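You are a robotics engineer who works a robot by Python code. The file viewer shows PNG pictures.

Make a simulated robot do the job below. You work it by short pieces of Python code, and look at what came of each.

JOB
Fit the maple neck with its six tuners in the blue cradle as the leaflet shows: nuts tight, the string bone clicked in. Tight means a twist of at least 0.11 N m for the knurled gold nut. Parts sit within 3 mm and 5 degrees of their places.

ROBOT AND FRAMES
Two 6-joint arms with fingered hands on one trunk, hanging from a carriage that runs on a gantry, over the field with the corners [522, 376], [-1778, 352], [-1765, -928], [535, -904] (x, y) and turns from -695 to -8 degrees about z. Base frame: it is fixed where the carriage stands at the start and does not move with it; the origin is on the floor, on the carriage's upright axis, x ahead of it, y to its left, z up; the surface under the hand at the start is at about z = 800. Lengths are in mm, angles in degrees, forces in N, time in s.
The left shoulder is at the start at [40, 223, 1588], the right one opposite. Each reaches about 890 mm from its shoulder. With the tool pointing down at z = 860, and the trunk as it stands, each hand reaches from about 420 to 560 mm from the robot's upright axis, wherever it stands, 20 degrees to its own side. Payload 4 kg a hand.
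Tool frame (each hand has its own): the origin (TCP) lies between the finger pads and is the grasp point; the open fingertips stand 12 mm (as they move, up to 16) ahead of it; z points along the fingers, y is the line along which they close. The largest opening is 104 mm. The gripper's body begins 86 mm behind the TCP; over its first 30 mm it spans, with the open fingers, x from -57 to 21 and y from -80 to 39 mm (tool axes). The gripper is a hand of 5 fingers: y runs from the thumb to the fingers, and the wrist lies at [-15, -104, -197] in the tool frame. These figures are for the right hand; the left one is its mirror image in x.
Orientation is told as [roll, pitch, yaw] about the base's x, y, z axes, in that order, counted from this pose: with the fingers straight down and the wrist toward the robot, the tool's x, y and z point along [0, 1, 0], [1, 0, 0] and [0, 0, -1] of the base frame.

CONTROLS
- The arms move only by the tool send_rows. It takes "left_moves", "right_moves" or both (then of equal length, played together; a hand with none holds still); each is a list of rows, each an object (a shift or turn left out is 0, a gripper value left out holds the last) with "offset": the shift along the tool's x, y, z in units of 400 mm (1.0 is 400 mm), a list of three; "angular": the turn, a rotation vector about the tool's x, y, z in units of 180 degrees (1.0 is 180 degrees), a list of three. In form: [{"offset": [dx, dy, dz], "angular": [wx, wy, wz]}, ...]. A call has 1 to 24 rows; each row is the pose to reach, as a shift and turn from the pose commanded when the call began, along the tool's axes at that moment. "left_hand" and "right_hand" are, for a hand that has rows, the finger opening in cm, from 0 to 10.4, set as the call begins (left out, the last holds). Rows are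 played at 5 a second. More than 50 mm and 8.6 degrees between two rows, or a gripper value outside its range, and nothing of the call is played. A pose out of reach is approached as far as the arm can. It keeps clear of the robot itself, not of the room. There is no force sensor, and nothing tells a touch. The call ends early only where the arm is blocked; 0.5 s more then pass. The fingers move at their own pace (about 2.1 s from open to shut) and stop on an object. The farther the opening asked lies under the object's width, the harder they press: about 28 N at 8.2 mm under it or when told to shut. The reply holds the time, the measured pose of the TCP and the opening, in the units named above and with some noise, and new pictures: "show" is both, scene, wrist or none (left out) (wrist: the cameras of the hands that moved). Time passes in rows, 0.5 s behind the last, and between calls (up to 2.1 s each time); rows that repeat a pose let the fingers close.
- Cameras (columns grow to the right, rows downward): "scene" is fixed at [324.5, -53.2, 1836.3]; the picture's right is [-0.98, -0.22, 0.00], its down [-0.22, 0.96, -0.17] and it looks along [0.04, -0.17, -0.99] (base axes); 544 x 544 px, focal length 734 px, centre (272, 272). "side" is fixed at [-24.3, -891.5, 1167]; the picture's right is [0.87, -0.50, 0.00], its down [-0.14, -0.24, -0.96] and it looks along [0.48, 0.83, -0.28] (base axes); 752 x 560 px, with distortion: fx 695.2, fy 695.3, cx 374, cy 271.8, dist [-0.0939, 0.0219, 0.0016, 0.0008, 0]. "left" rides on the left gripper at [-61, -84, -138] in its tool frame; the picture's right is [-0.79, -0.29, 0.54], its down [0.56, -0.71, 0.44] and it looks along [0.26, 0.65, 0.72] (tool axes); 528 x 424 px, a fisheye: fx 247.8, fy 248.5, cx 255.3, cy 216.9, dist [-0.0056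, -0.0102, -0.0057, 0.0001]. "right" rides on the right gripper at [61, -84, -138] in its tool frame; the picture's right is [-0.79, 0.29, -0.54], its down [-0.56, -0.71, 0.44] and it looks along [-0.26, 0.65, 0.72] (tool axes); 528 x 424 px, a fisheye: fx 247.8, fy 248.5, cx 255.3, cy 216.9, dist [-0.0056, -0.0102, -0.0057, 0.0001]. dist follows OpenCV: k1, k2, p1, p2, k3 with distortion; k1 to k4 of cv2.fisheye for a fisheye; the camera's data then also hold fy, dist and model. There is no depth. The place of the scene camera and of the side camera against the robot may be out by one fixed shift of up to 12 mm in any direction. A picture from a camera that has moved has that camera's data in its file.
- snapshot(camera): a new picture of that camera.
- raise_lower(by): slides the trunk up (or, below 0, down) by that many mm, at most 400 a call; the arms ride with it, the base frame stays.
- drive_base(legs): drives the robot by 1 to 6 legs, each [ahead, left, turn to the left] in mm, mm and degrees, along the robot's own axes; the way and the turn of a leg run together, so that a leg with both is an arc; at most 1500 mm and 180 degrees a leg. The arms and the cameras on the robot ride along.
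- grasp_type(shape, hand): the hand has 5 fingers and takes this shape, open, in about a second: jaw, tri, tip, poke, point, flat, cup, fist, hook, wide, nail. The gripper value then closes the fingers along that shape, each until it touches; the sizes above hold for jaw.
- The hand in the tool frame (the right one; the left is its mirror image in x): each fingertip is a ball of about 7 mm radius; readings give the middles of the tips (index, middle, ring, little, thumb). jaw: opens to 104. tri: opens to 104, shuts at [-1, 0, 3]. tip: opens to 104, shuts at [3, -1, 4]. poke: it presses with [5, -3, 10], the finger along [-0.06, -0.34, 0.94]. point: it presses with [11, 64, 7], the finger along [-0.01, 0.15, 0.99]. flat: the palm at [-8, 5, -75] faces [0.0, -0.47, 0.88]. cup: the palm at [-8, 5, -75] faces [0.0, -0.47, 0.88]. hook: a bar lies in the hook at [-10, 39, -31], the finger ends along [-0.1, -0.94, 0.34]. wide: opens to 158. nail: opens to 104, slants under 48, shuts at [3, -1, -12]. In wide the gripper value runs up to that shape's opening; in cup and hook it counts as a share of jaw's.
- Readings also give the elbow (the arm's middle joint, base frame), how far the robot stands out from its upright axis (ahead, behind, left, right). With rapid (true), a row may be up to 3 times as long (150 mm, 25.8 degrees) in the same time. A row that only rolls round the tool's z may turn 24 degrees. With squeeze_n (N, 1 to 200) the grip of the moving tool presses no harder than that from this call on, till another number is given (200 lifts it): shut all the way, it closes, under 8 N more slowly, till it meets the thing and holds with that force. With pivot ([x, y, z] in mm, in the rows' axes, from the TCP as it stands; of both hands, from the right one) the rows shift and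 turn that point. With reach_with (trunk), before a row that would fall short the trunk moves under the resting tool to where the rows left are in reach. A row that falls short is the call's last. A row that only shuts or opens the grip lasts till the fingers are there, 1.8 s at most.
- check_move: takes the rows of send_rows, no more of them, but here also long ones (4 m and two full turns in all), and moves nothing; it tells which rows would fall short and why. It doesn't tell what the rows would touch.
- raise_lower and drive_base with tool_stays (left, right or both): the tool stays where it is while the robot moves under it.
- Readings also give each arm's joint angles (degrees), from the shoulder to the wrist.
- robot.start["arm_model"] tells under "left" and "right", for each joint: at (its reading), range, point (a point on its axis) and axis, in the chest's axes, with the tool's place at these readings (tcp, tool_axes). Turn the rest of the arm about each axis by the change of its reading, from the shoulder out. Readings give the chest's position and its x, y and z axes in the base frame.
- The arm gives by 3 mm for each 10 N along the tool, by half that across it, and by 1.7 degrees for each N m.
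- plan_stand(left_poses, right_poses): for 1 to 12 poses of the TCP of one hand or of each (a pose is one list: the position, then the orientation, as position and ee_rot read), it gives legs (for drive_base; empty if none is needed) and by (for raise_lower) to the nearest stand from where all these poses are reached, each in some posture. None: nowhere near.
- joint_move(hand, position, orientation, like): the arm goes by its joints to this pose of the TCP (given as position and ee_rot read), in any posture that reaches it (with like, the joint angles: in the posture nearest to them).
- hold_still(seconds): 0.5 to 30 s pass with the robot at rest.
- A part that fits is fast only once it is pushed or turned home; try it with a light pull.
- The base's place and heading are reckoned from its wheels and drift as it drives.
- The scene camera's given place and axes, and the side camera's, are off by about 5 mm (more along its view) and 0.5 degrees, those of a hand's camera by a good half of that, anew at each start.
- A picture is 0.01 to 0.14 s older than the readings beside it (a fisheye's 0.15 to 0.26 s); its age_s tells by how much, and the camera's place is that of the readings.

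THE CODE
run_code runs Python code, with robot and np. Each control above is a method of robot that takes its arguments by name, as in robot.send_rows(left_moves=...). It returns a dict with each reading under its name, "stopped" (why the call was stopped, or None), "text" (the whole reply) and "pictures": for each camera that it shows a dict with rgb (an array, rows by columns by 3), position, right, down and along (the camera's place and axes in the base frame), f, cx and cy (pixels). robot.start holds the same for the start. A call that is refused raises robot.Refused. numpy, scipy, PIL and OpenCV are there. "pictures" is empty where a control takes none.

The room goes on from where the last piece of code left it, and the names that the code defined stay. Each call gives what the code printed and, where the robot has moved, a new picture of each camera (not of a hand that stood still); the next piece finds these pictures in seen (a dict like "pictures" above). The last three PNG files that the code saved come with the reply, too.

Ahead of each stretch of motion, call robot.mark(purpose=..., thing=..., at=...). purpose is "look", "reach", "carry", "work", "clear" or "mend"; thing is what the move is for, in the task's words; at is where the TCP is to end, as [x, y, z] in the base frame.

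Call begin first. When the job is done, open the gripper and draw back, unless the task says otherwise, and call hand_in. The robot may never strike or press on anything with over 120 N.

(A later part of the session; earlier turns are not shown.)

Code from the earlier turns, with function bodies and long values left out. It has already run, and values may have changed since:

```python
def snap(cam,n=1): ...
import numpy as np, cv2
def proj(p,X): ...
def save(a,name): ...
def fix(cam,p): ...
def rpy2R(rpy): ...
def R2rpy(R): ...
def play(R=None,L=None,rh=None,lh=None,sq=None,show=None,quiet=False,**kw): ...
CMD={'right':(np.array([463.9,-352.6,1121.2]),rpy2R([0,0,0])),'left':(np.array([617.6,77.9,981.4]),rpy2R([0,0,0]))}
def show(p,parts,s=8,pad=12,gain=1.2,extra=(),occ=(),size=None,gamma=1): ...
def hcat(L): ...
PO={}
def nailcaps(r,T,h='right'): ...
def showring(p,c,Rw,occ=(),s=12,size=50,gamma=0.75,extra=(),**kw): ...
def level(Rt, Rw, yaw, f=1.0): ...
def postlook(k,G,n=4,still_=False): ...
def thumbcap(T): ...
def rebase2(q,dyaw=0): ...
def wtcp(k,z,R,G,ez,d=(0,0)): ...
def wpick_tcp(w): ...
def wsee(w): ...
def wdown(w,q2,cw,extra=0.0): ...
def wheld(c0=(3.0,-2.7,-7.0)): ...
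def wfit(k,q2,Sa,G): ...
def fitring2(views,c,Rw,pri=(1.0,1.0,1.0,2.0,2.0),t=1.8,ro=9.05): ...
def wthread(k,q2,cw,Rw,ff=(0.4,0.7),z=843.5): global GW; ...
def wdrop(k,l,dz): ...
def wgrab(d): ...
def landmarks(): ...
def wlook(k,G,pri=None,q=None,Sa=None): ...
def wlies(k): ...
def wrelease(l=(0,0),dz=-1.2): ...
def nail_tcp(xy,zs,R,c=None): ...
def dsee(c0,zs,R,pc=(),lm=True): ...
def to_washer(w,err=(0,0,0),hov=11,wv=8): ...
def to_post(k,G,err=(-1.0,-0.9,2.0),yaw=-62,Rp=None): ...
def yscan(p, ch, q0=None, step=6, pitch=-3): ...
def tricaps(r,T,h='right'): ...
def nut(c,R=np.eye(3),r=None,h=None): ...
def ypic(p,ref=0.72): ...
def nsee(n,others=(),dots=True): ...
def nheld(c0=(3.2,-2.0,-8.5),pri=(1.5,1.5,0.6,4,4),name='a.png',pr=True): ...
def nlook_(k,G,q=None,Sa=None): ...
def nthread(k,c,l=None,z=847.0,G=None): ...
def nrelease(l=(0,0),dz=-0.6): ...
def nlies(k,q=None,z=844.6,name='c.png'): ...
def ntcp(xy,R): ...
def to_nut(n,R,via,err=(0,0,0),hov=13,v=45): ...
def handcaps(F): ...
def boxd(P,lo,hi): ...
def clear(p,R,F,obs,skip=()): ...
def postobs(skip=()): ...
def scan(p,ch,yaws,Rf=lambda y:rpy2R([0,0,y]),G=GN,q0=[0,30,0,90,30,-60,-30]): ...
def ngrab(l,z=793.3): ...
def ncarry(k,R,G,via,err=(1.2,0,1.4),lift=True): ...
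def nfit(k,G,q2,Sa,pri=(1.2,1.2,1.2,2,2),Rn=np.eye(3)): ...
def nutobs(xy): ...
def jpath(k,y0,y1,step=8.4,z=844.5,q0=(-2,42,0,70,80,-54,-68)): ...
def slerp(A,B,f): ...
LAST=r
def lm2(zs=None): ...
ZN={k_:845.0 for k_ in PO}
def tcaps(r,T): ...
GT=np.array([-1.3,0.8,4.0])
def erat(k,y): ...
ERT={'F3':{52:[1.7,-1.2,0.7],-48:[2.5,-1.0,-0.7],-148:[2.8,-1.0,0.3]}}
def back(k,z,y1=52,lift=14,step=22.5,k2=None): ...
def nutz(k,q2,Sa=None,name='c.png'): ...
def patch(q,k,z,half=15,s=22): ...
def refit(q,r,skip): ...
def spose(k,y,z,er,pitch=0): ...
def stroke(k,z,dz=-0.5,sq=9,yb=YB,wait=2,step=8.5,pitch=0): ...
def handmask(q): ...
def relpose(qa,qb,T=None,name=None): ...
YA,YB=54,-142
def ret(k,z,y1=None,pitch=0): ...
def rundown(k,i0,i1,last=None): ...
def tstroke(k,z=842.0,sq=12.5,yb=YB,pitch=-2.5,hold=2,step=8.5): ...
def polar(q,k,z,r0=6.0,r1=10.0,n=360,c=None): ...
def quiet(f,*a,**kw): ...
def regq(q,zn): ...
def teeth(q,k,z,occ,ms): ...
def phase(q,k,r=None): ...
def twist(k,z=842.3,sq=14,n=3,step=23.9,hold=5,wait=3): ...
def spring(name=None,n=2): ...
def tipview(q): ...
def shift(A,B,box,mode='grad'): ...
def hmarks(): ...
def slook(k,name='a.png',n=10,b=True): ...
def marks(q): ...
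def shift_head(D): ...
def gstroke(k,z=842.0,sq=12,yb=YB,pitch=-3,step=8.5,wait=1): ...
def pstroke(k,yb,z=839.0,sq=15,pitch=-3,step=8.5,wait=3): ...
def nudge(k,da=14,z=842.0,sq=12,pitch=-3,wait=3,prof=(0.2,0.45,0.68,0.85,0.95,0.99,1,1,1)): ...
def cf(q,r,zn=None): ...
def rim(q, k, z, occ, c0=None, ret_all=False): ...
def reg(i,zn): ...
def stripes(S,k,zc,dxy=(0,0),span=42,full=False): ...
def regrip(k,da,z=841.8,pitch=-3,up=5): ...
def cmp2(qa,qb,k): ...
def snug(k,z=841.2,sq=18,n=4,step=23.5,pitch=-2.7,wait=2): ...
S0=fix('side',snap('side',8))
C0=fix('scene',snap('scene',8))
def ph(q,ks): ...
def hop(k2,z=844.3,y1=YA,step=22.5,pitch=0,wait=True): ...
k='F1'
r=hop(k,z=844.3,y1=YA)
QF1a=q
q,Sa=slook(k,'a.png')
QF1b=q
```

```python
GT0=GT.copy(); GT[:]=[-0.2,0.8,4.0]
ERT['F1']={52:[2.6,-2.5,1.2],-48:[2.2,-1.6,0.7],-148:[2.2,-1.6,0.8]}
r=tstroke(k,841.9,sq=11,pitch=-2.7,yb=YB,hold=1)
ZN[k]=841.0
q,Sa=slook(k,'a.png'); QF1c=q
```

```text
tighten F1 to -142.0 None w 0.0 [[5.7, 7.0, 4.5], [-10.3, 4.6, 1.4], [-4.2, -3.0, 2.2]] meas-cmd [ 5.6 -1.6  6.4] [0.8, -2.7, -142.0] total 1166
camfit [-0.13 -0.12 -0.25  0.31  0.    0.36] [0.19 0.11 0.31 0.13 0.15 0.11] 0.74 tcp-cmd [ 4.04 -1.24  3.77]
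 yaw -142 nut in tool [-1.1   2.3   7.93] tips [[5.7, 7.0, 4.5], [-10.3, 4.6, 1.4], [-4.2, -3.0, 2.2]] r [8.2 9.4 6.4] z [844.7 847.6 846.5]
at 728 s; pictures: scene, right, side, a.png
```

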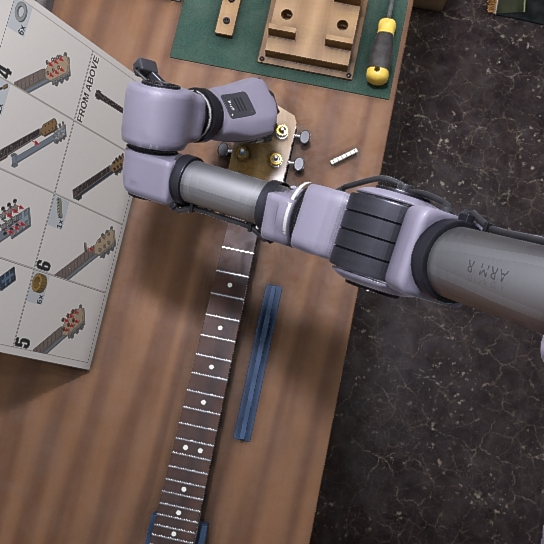

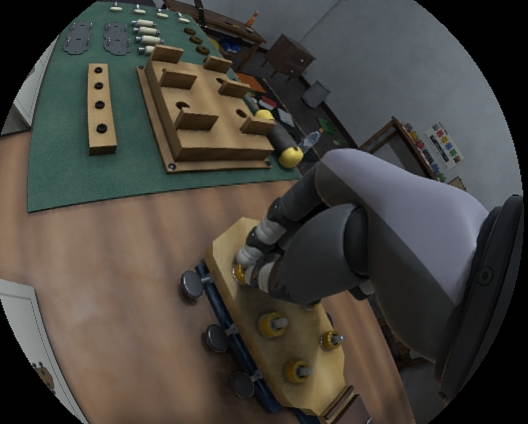

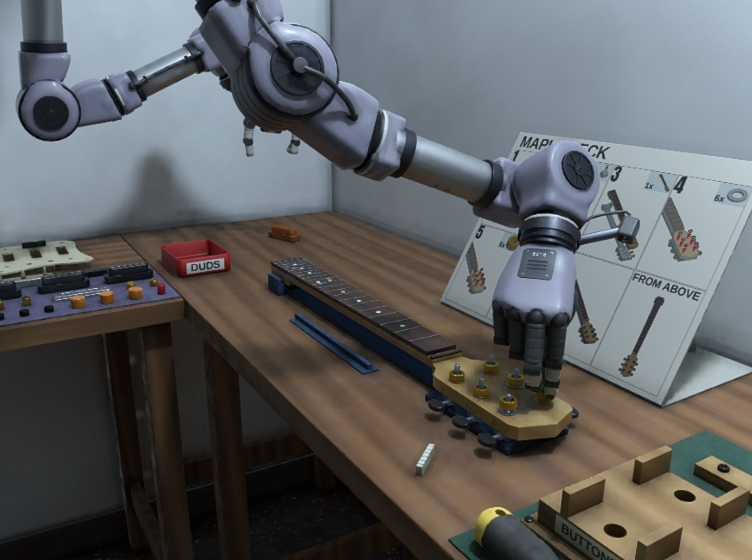

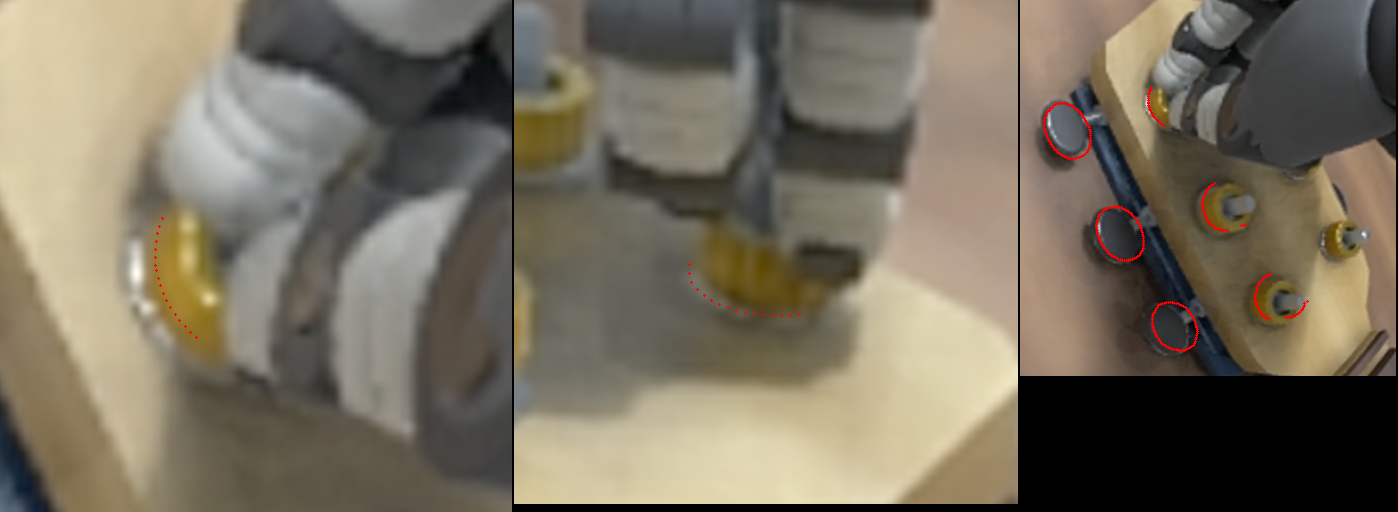

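```python
def regrip(k,da,z=841.8,pitch=-3,up=5,wait=1):
    p0,R=CMD['right']; ya=R2rpy(R)[2]; n=int(np.ceil(da/8.3))+1; fs=np.r_[np.linspace(0,0.97,n)[1:],1]
    P=[(p0,R)]*wait+[spose(k,ya+da*f,z+up*np.sin(np.pi*f),erat(k,ya+da*f),pitch) for f in fs]
    return play(R=P,rh=26,quiet=True)
r=regrip(k,90,z=841.3,pitch=-2.7,up=5)
print(r['right_ee_rot'],np.array(r['right_position'])-CMD['right'][0],r['right_gripper_width'])
q,Sa=slook(k,'a.png'); QF1d=q; SF1=Sa; ph(q,['F2','F3','N2','N3'])
u=proj(Sa,np.array([[420,-440,830.]]))[0].astype(int); print(u,shift(S0,Sa,(u[0]-35,u[1]-8,u[0]+35,u[1]+22)))
save(hcat([show(Sa,nut(np.r_[PO[kk],841.0]),s=12,size=36,gamma=0.6) for kk in ('F1','N2','N3')]),'b.png')
```

```text
[-0.3, -2.9, -52.1] [ 2.89 -1.22  2.25] 27.8
camfit [ 0.23  0.82 -0.18  0.27 -0.23 -0.06] [0.07 0.08 0.17 0.11 0.1  0.06] 0.62 tcp-cmd [ 1.79 -0.1   1.13]
 yaw -52 nut in tool [-0.8   2.19  4.79] tips [[6.9, 20.0, 4.1], [-10.3, 20.2, 4.2], [0.6, -20.6, 3.4]] r [19.4 20.3 22.9] z [842.6 842.5 841.3]
   F2 phase 13.6 amp 0.06 sd 4.7 [-0.61  1.56]
   F3 phase 12.9 amp 0.25 sd 1.8 [1.23 0.41]
   N2 phase 13.2 amp 0.03 sd 13.1 [0.28 0.81]
   N3 phase 1.1 amp 0.06 sd 5.3 [-0.22  0.73]
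[537 419] (array([0.38, 0.03]), np.float32(0.9))
at 731 s; pictures: scene, right, side, a.png, b.png
```

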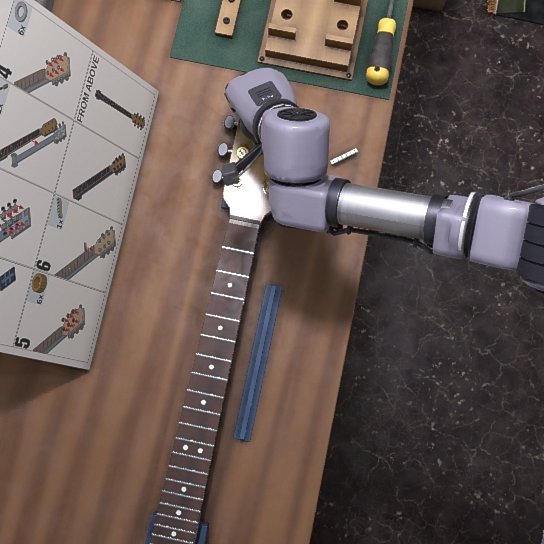

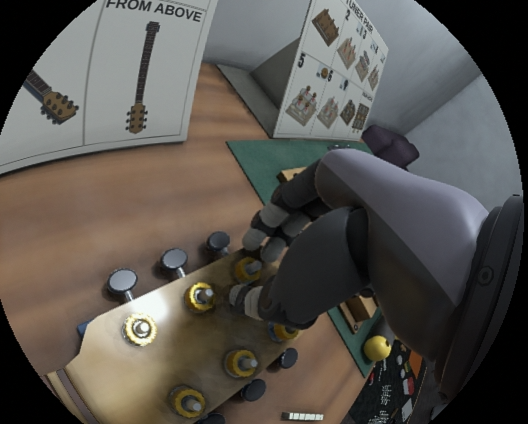

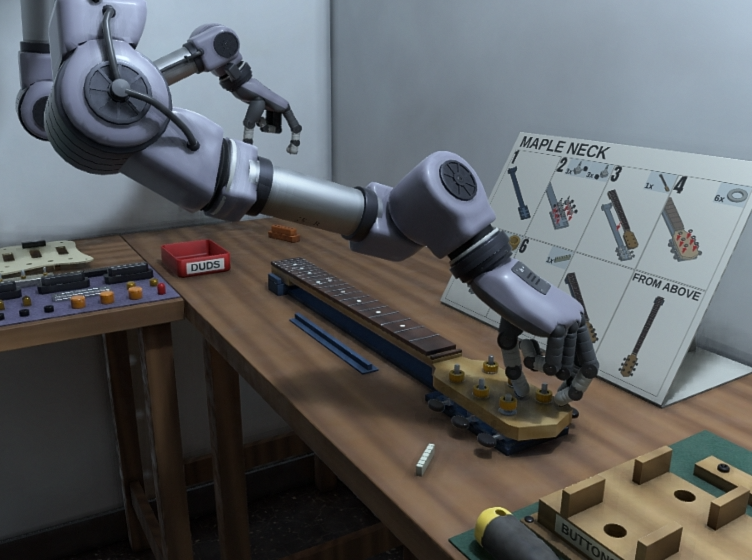

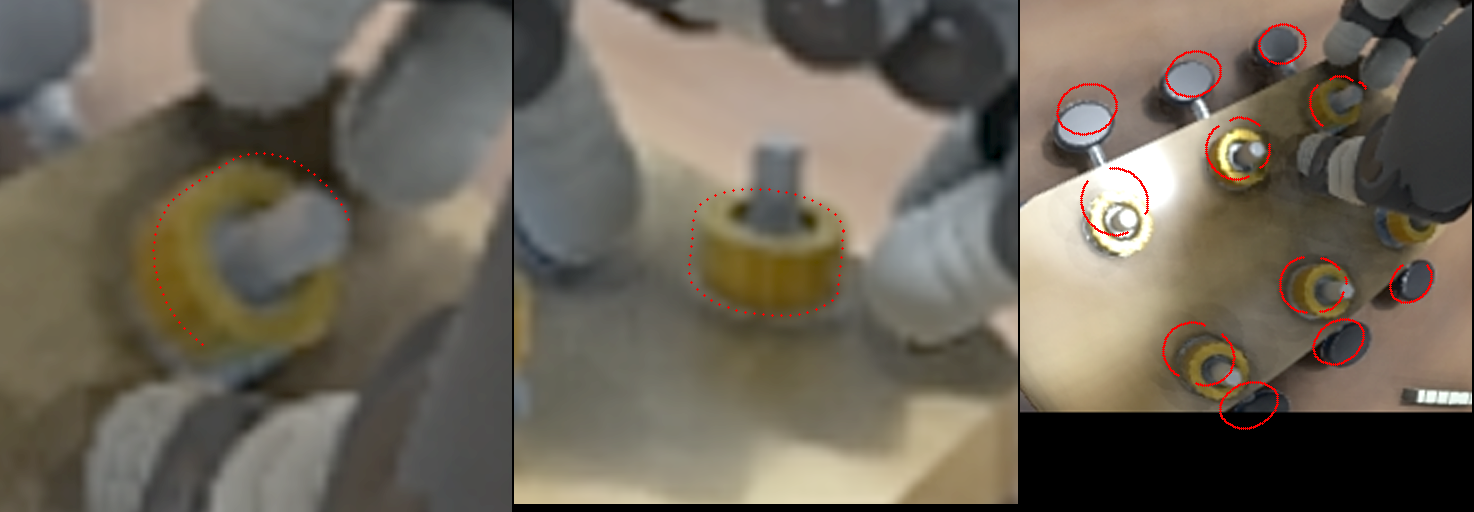

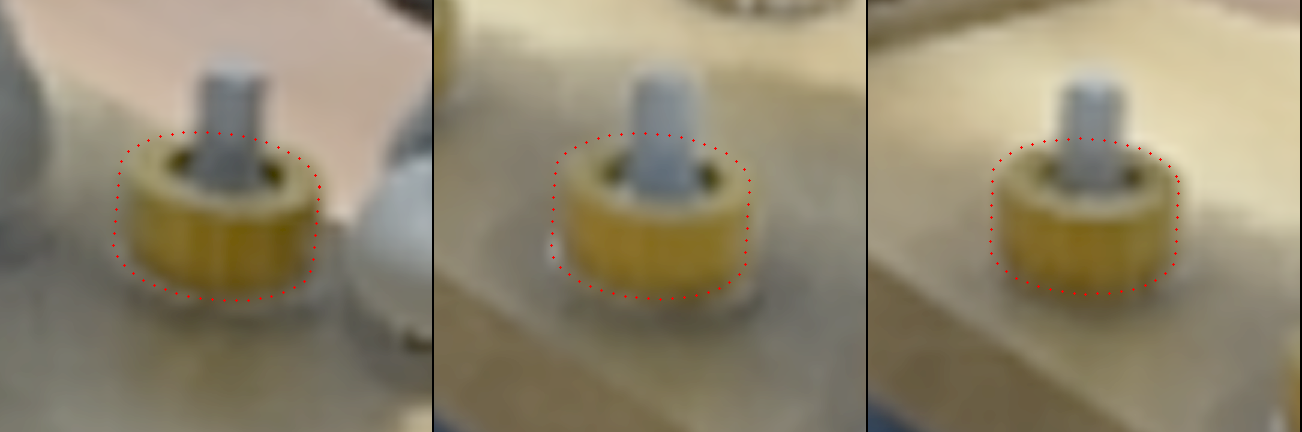

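```python
ERT['F1']={52:[2.6,-2.5,1.2],-48:[2.0,-1.6,0.7],-148:[2.0,-1.6,0.8]}
r=snug(k,z=841.0,sq=17,n=5,step=18)
q,Sa=slook(k,'a.png'); QF1e=q
print(shift(S0,Sa,(u[0]-35,u[1]-8,u[0]+35,u[1]+22)))
```

```text
snug F1 to -143.0 None w 2.5 [[6.8, 3.8, 5.1], [-9.7, 9.6, 6.1], [-0.3, -6.5, 0.9]] meas-cmd [ 5.2 -4.5  3.4] [0.6, -3.0, -143.2] 733.2
camfit [-0.73 -1.13 -3.97  0.08  0.02 -0.02] [0.16 0.09 0.27 0.13 0.15 0.09] 0.78 tcp-cmd [ 2.98 -4.4  -1.75]
 yaw -143 nut in tool [-3.04  0.03  1.4 ] tips [[6.8, 3.8, 5.1], [-9.7, 9.6, 6.1], [-0.3, -6.5, 0.9]] r [10.6 11.8  7.1] z [837.5 836.7 841.2]
(array([-0.26, -0.18]), np.float32(0.93))
at 733 s; pictures: scene, right, side, a.png
```

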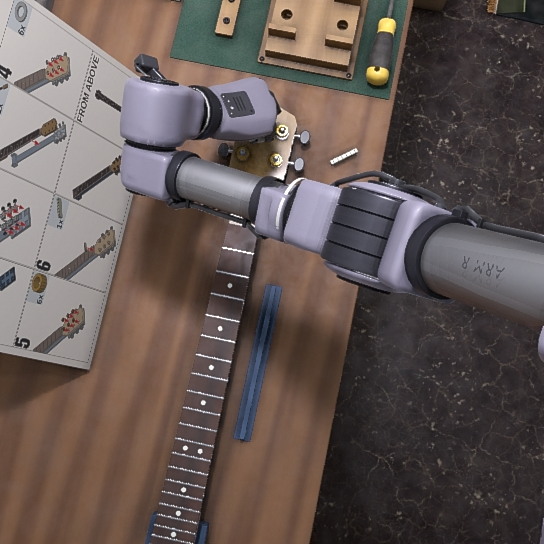

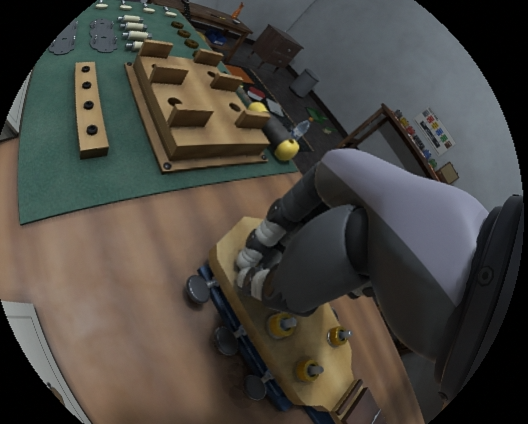

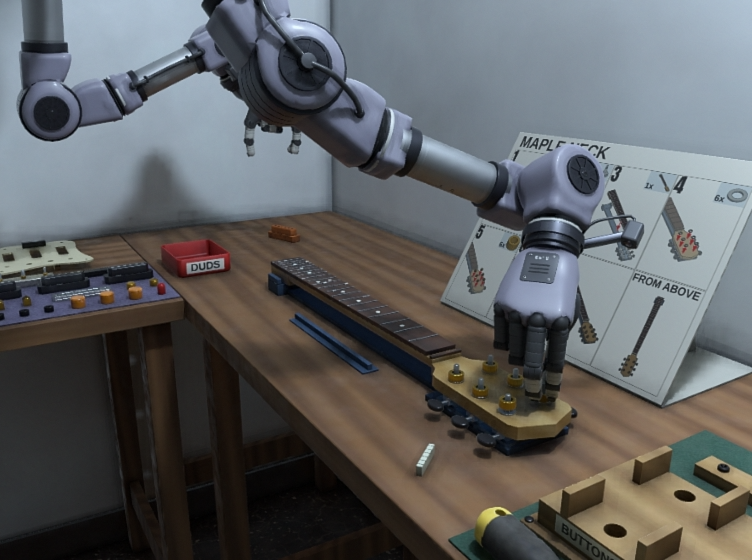

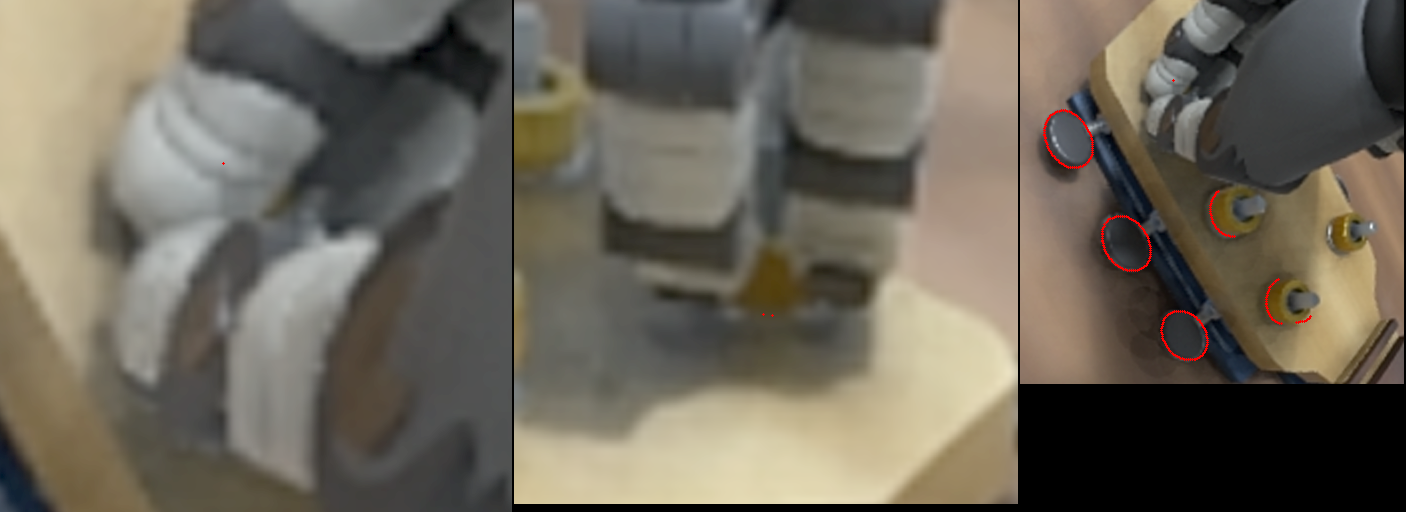

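```python
GT[:]=[-1.0,0.8,4.0]
k='N1'; ERT['N1']={52:[2.0,-1.8,0.5],-48:[2.1,-1.6,0.3],-148:[2.0,-1.8,0.4]}
r=hop(k,z=844.3,y1=YA); print(np.array(r['right_position'])-CMD['right'][0],r['right_ee_rot'])
q,Sa=slook(k,'a.png'); QN1a=q; ph(q,['N2','N3','F2'])
for X in ([420,-440,830.],[400,-240,840.],[400,-100,840.],[400,150,835.]):
    u=proj(Sa,np.array([X]))[0].astype(int); print(X,u,shift(S0,Sa,(u[0]-22,u[1]-8,u[0]+22,u[1]+16)))
```

```text
[ 3.06 -3.25  0.5 ] [-0.1, 0.2, 54.0]
camfit [ 0.47 -1.87 -0.29 -0.11 -0.12 -0.09] [0.14 0.09 0.25 0.11 0.12 0.07] 0.73 tcp-cmd [ 2.13 -3.8   0.03]
 yaw 54 nut in tool [0.3  2.35 2.82] tips [[6.8, 19.8, 3.6], [-10.4, 19.4, 3.2], [-0.4, -21.9, 3.8]] r [18.6 20.1 24.3] z [844.2 844.6 844.1]
   N2 phase 18.9 amp 0.12 sd 0.7 [ 0.6  -0.86]
   N3 phase 1.9 amp 0.03 sd 7.0 [-0.27 -0.47]
code246:14: RuntimeWarning: invalid value encountered in scalar divide
  a=(w*hp*np.exp(-1j*18*th)).sum()/w.sum()*2; res=hp-np.real(a*np.exp(1j*18*th)); n=(w.sum()**2/(w**2).sum())/6; sd=np.sqrt((w*res**2).sum()/w.sum()*2/n)
   F2 phase nan amp nan sd nan [0. 0.]
[420, -440, 830.0] [537 419] (array([ 0.25, -0.38]), np.float32(0.68))
[400, -240, 840.0] [411 347] (array([-0.36, -0.2 ]), np.float32(0.94))
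[400, -100, 840.0] [355 312] (array([-0.03,  0.02]), np.float32(0.95))
[400, 150, 835.0] [283 271] (array([-0.11, -0.02]), np.float32(0.92))
at 738 s; pictures: scene, right, side, a.png
```

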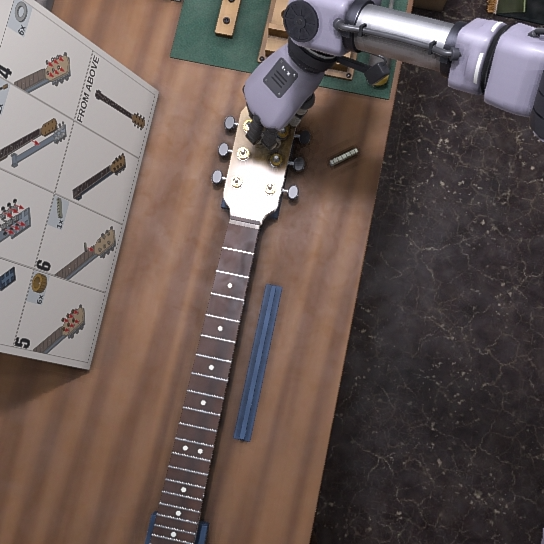

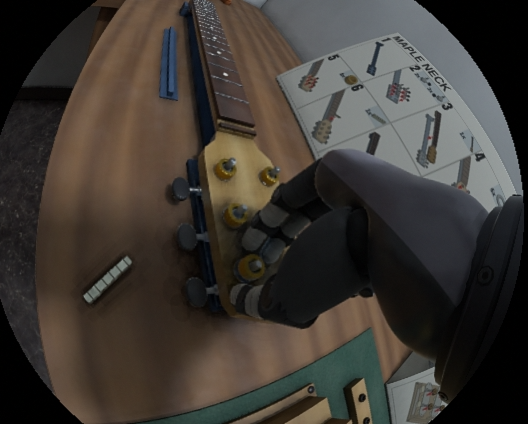

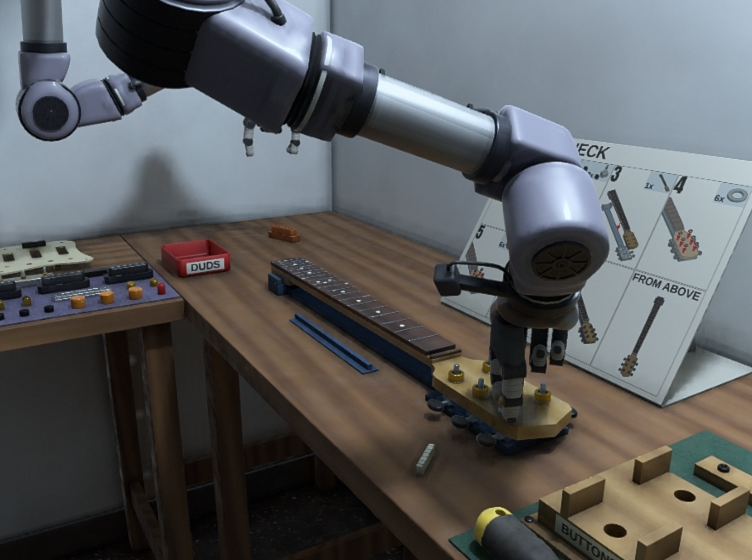

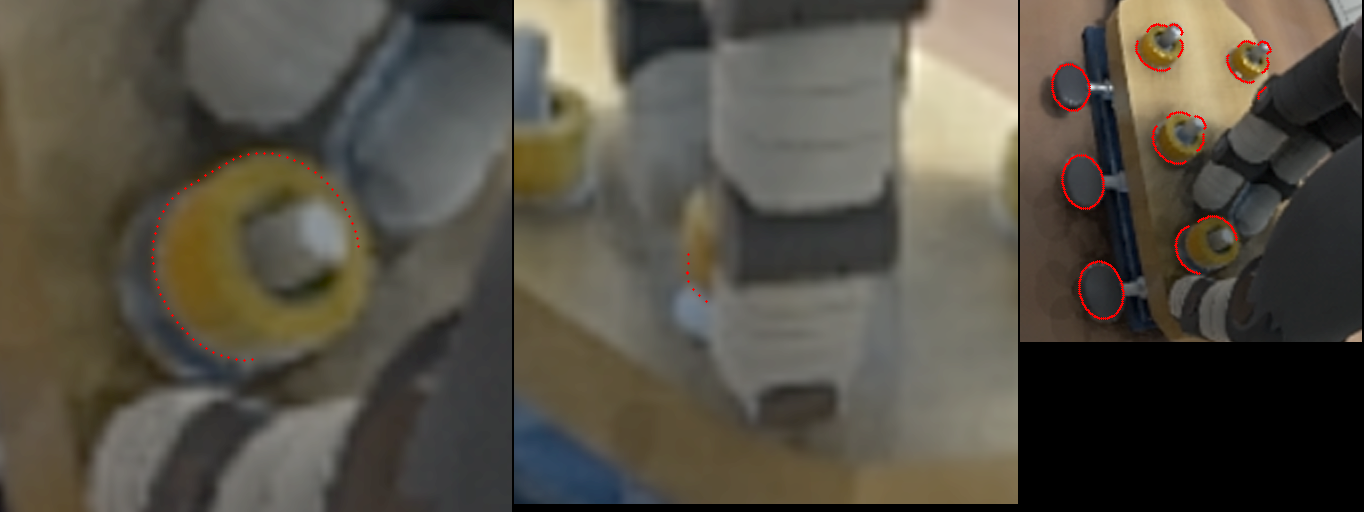

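```python
C1=fix('scene',snap('scene',8))
ds=[]
for X in ([422,-240,846.],[422,-150,846.],[422,0,846.],[422,120,846.]):
    u=proj(C1,np.array([X]))[0].astype(int); d,c=shift(C0,C1,(u[0]-18,u[1]-18,u[0]+18,u[1]+18)); D=(np.array(C1['right'])*d[0]+np.array(C1['down'])*d[1])[:2]*1005/734; ds.append(D); print(X,d,c,D.round(2))
D=np.array([0.0,np.mean(ds,0)[1]]); D[0]=ds[0][0]; shift_head(D); print(D)
ERT['N1']={52:[2.1,-2.4,0.5],-48:[2.1,-1.6,0.3],-148:[2.0,-1.8,0.4]}
robot.mark(purpose='work',thing='knurled gold nut',at=[*PO[k],846.0])
rundown(k,0,2)
q,Sa=slook(k,'a.png')
save(hcat([patch(QN1a,k,849,half=15,s=16),patch(q,k,ZN[k]+4,half=15,s=16)]),'b.png'); print(ZN[k], np.array(LAST['right_position'])-CMD['right'][0])
```

```text
[422, -240, 846.0] [1.69 0.61] 0.07 [-2.44  0.3 ]
[422, -150, 846.0] [-0.34  0.17] 0.94 [0.4  0.33]
[422, 0, 846.0] [-0.4   0.23] 0.91 [0.47 0.42]
[422, 120, 846.0] [-0.4   0.24] 0.86 [0.46 0.44]
[-2.44  0.37]
stroke N1 to -142.0 None w 6.4 [[5.7, 9.4, 3.7], [-10.5, 9.9, 4.4], [0.1, -13.6, 3.2]] meas-cmd [ 2.9 -4.1  2. ] [0.4, -0.2, -142.3] total 196
stroke N1 to -142.0 None w 8.7 [[6.1, 10.0, 4.1], [-9.2, 12.4, 3.3], [-0.6, -11.8, 3.3]] meas-cmd [ 4.7 -3.4  2. ] [0.9, 0.2, -142.2] total 392
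camfit [-1.23 -0.69  0.17 -0.04 -0.18  0.1 ] [0.15 0.1  0.26 0.12 0.12 0.07] 0.7 tcp-cmd [ 0.77 -2.32  1.22]
 yaw 54 nut in tool [-2.09  1.52  4.31] tips [[7.2, 20.2, 4.3], [-10.0, 19.8, 3.5], [-0.5, -21.3, 3.6]] r [20.9 19.9 22.9] z [843.5 844.5 844.3]
843.6171111111111 [ 3.2  -1.92  1.7 ]
at 758 s; pictures: scene, right, side, a.png, b.png
```

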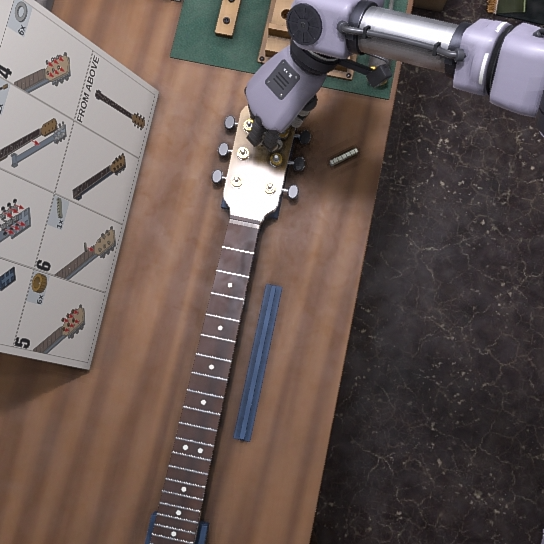

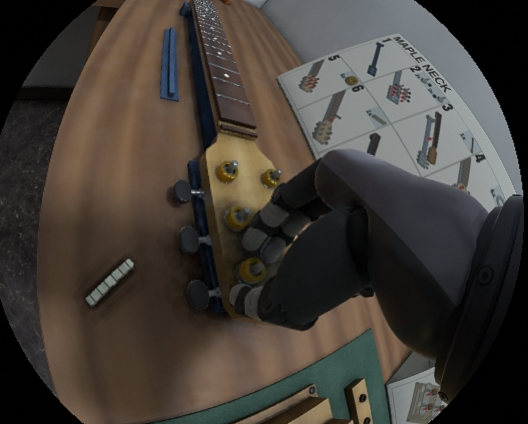

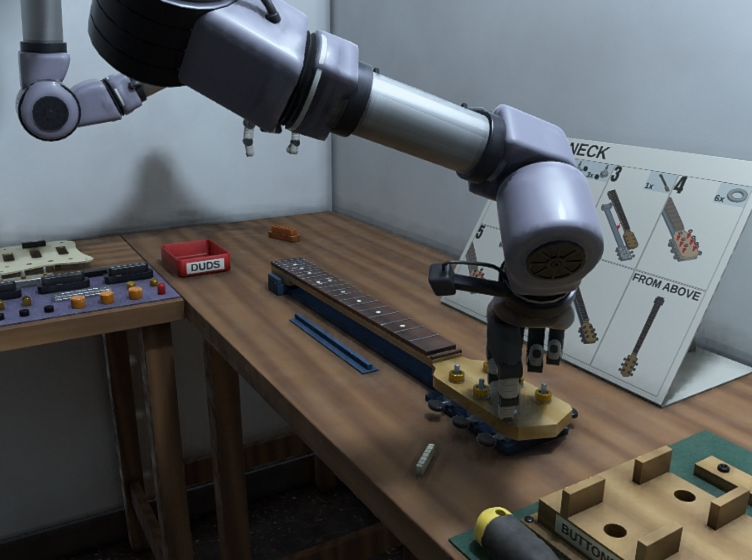

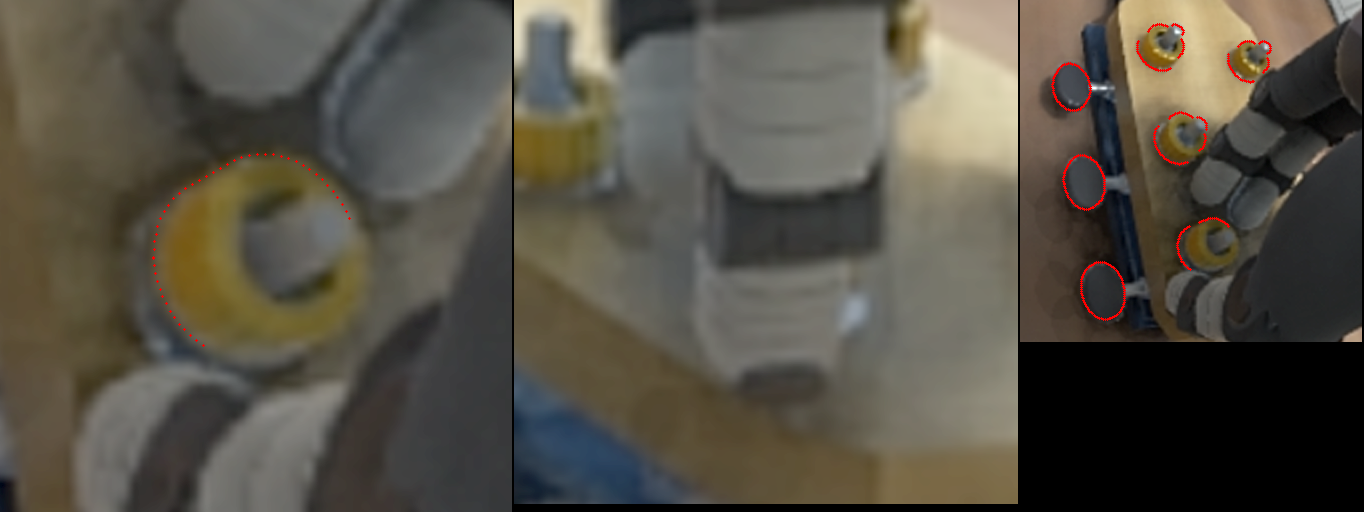

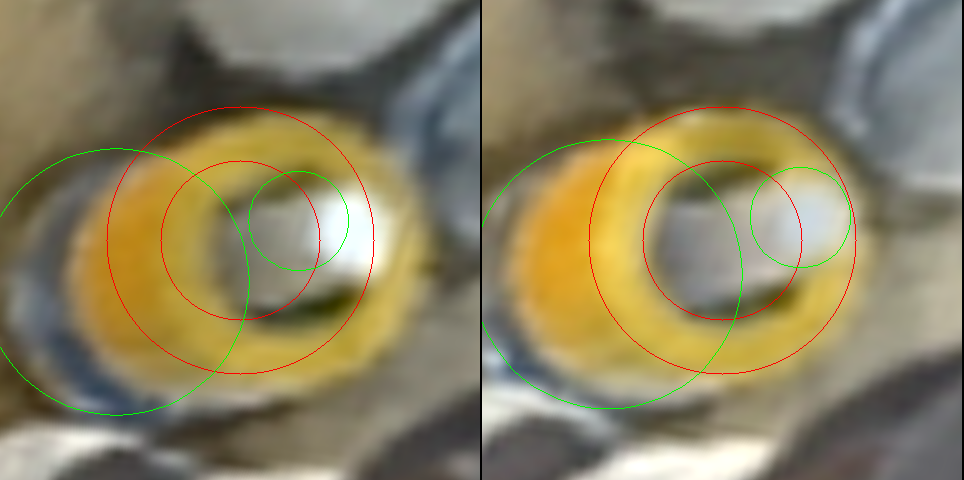

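```python
shift_head(-D)
C2=fix('scene',snap('scene',10))
def cshift(A,B,Xs,h=18):
    out=[]
    for X in Xs:
        u=proj(B,np.array([X]))[0].astype(int); d,c=shift(A,B,(u[0]-h,u[1]-h,u[0]+h,u[1]+h)); D_=(np.array(B['right'])*d[0]+np.array(B['down'])*d[1])[:2]*1005/734; out.append(D_); print(X,d,c,D_.round(2))
    return np.array(out)
print('C0->C2'); a=cshift(C0,C2,([422,-150,846.],[422,0,846.],[422,120,846.],[360,-100,810.],[650,-250,900.]))
print('C1->C2'); b=cshift(C1,C2,([422,-325,846.],[422,-275,846.],[422,-150,846.],[422,0,846.],[422,120,846.],[360,-100,810.],[650,-250,900.]))
```

```text
C0->C2
[422, -150, 846.0] [-0.15 -0.33] 0.94 [ 0.3  -0.39]
[422, 0, 846.0] [ 0.67 -0.11] 0.94 [-0.86 -0.34]
[422, 120, 846.0] [ 0.75 -0.07] 0.94 [-0.98 -0.32]
[360, -100, 810.0] [-0.28  0.28] 0.68 [0.29 0.45]
[650, -250, 900.0] [-0.  0.] 1.0 [0. 0.]
C1->C2
[422, -325, 846.0] [-0.06 -0.5 ] 0.77 [ 0.23 -0.64]
[422, -275, 846.0] [ 0.06 -0.46] 0.9 [ 0.05 -0.62]
[422, -150, 846.0] [ 0.24 -0.44] 0.94 [-0.19 -0.65]
[422, 0, 846.0] [ 0.36 -0.48] 0.93 [-0.34 -0.74]
[422, 120, 846.0] [ 0.44 -0.49] 0.89 [-0.44 -0.78]
[360, -100, 810.0] [0. 0.] 1.0 [-0.  0.]
[650, -250, 900.0] [-0.  0.] 1.0 [0. 0.]
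at 758 s; pictures: none, as the robot has not moved
```

```python
shift_head([0.3,-0.2])
ERT['N1']={52:[2.4,-2.4,0.7],-48:[2.2,-1.6,0.5],-148:[2.1,-1.8,0.6]}
rundown(k,2,5,last=dict(z=842.0,y1=44,pitch=-2.7))
q,Sa=slook(k,'a.png'); QN1b=q
save(hcat([patch(QF1b,'F1',845.5,half=15,s=16),patch(q,k,ZN[k]+4,half=15,s=16)]),'b.png'); print(ZN[k], np.array(LAST['right_position'])-CMD['right'][0])
```

```text
stroke N1 to -142.0 None w 8.4 [[5.7, 10.1, 4.6], [-9.8, 8.8, 3.4], [0.3, -14.6, 3.1]] meas-cmd [ 2.1 -3.3  1.1] [0.5, 0.0, -142.2] total 588
stroke N1 to -142.0 None w 9.0 [[6.2, 8.7, 2.9], [-9.9, 9.6, 4.2], [-0.8, -14.0, 2.3]] meas-cmd [ 2.1 -2.5  2. ] [0.4, 0.0, -142.2] total 784
stroke N1 to -142.0 None w 4.3 [[5.6, 5.3, 2.8], [-11.1, 6.8, 3.0], [0.0, -11.8, 3.1]] meas-cmd [ 2.  -2.2  2.4] [0.3, -0.1, -142.2] total 980
camfit [-1.36 -1.46  1.17 -0.05 -0.23 -0.08] [0.16 0.09 0.25 0.12 0.11 0.07] 0.71 tcp-cmd [-0.46 -2.77  2.74]
 yaw 44 nut in tool [-2.61  3.01  6.65] tips [[6.7, 19.9, 3.6], [-9.8, 19.7, 2.7], [-0.5, -21.5, 3.0]] r [19.1 18.  24.8] z [845.4 846.4 843.9]
841.5427777777778 [ 0.87 -2.38  2.13]
at 788 s; pictures: scene, right, side, a.png, b.png
```

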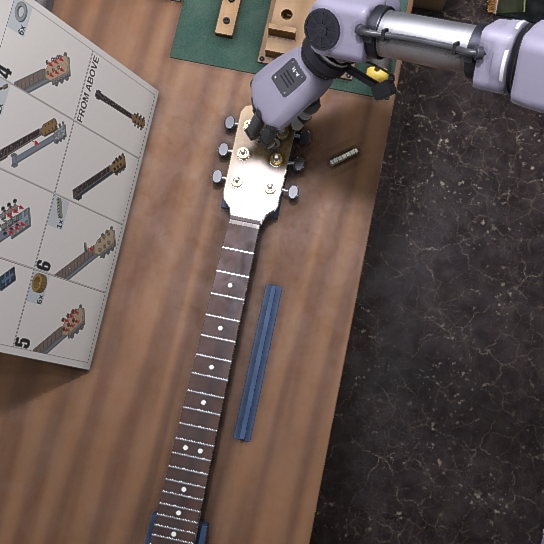

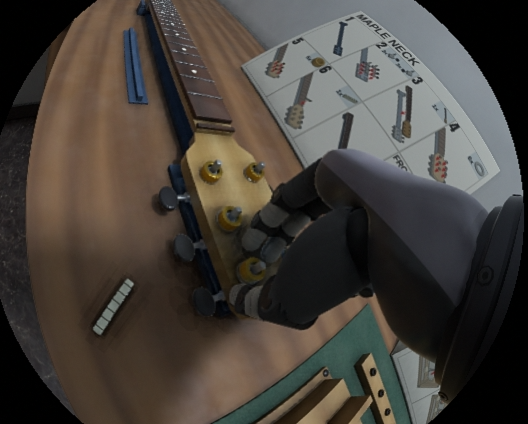

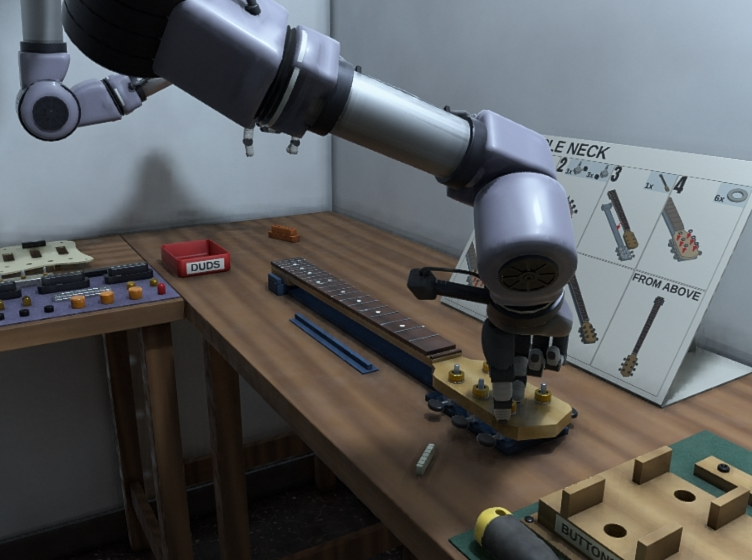

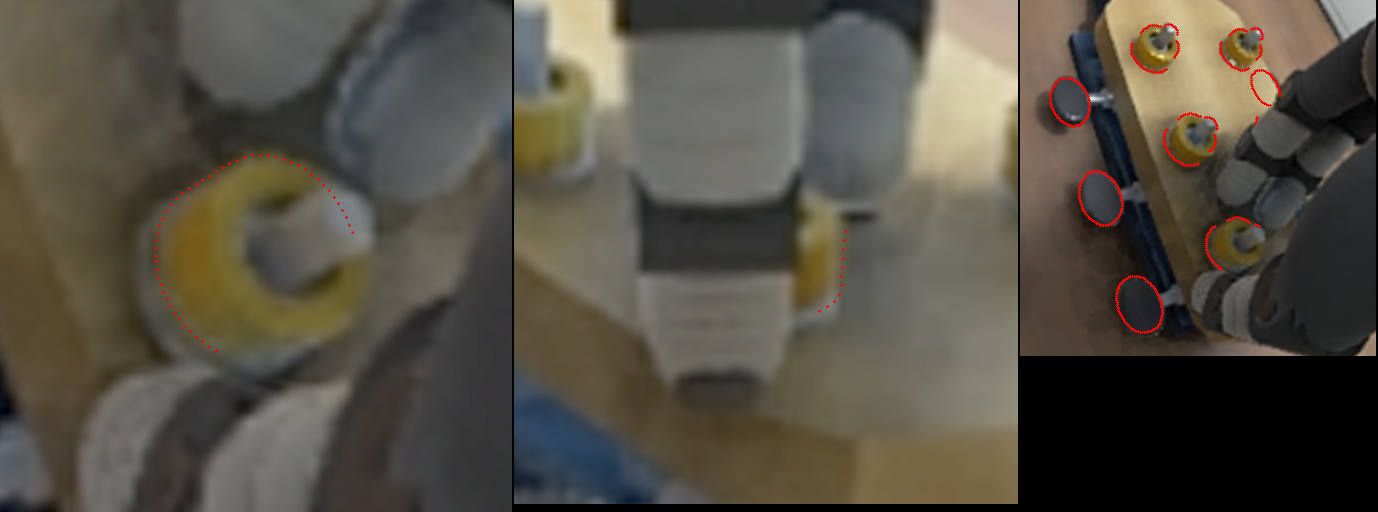

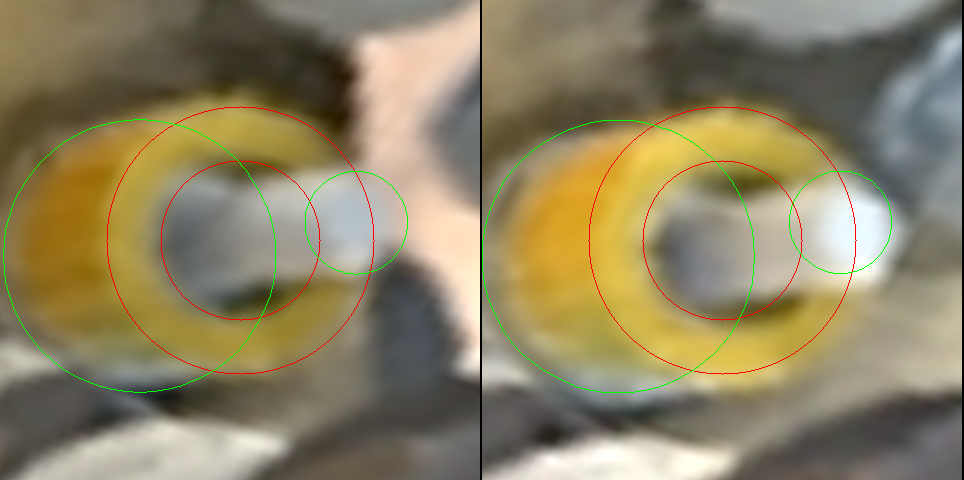

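```python
GT[:]=[-0.4,0.8,4.0]
ERT['N1']={52:[1.0,-2.6,1.3],-48:[1.7,-1.7,0.7],-148:[1.6,-1.8,0.7]}
r=tstroke(k,841.9,sq=11,pitch=-2.7,yb=YB,hold=1)
ZN[k]=841.0
def regrip(k,da,z=841.8,pitch=-3,up=5,wait=1):
    p0,R=CMD['right']; ya=R2rpy(R)[2]; n=int(np.ceil((da-0.4)/8.4)); ys=np.r_[np.linspace(0,da-0.4,n+1)[1:],da]
    P=[(p0,R)]*wait+[spose(k,ya+y,z+up*np.sin(np.pi*y/da),erat(k,ya+y),pitch) for y in ys]
    return play(R=P,rh=26,quiet=True)
r=regrip(k,90,z=841.3,pitch=-2.7,up=5)
print(r['right_ee_rot'],np.array(r['right_position'])-CMD['right'][0],r['right_gripper_width'])
q,Sa=slook(k,'a.png'); QN1d=q; SN1=Sa; ph(q,['F2','F3','N2','N3'])
save(hcat([show(Sa,nut(np.r_[PO[kk],841.0]),s=12,size=36,gamma=0.6) for kk in ('N1','N2','N3')]),'b.png')
```

```text
tighten N1 to -142.0 None w 10.1 [[5.3, 11.1, 3.8], [-10.8, 9.4, 2.9], [-0.1, -11.0, 2.5]] meas-cmd [ 1.9 -0.8  2.6] [0.4, -2.8, -142.4] total 1166
[-0.1, -2.5, -52.0] [ 2.07 -2.64  2.44] 27.3
camfit [ 0.2  -0.54  0.11 -0.27 -0.13 -0.32] [0.05 0.06 0.12 0.08 0.07 0.04] 0.71 tcp-cmd [ 1.72 -2.33  1.36]
 yaw -52 nut in tool [-0.02  0.23  4.93] tips [[6.1, 20.3, 4.5], [-9.3, 19.7, 3.7], [0.1, -20.8, 2.4]] r [20.9 21.5 21.1] z [842.4 843.3 842.4]
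   F2 phase 10.4 amp 0.17 sd 0.5 [-0.24  0.36]
   F3 phase 9.1 amp 0.22 sd 0.4 [-0.23  0.26]
   N2 phase 0.0 amp 0.16 sd 0.7 [-0.41 -0.4 ]
   N3 phase 18.4 amp 0.15 sd 1.2 [0.14 0.14]
at 798 s; pictures: scene, right, side, a.png, b.png
```

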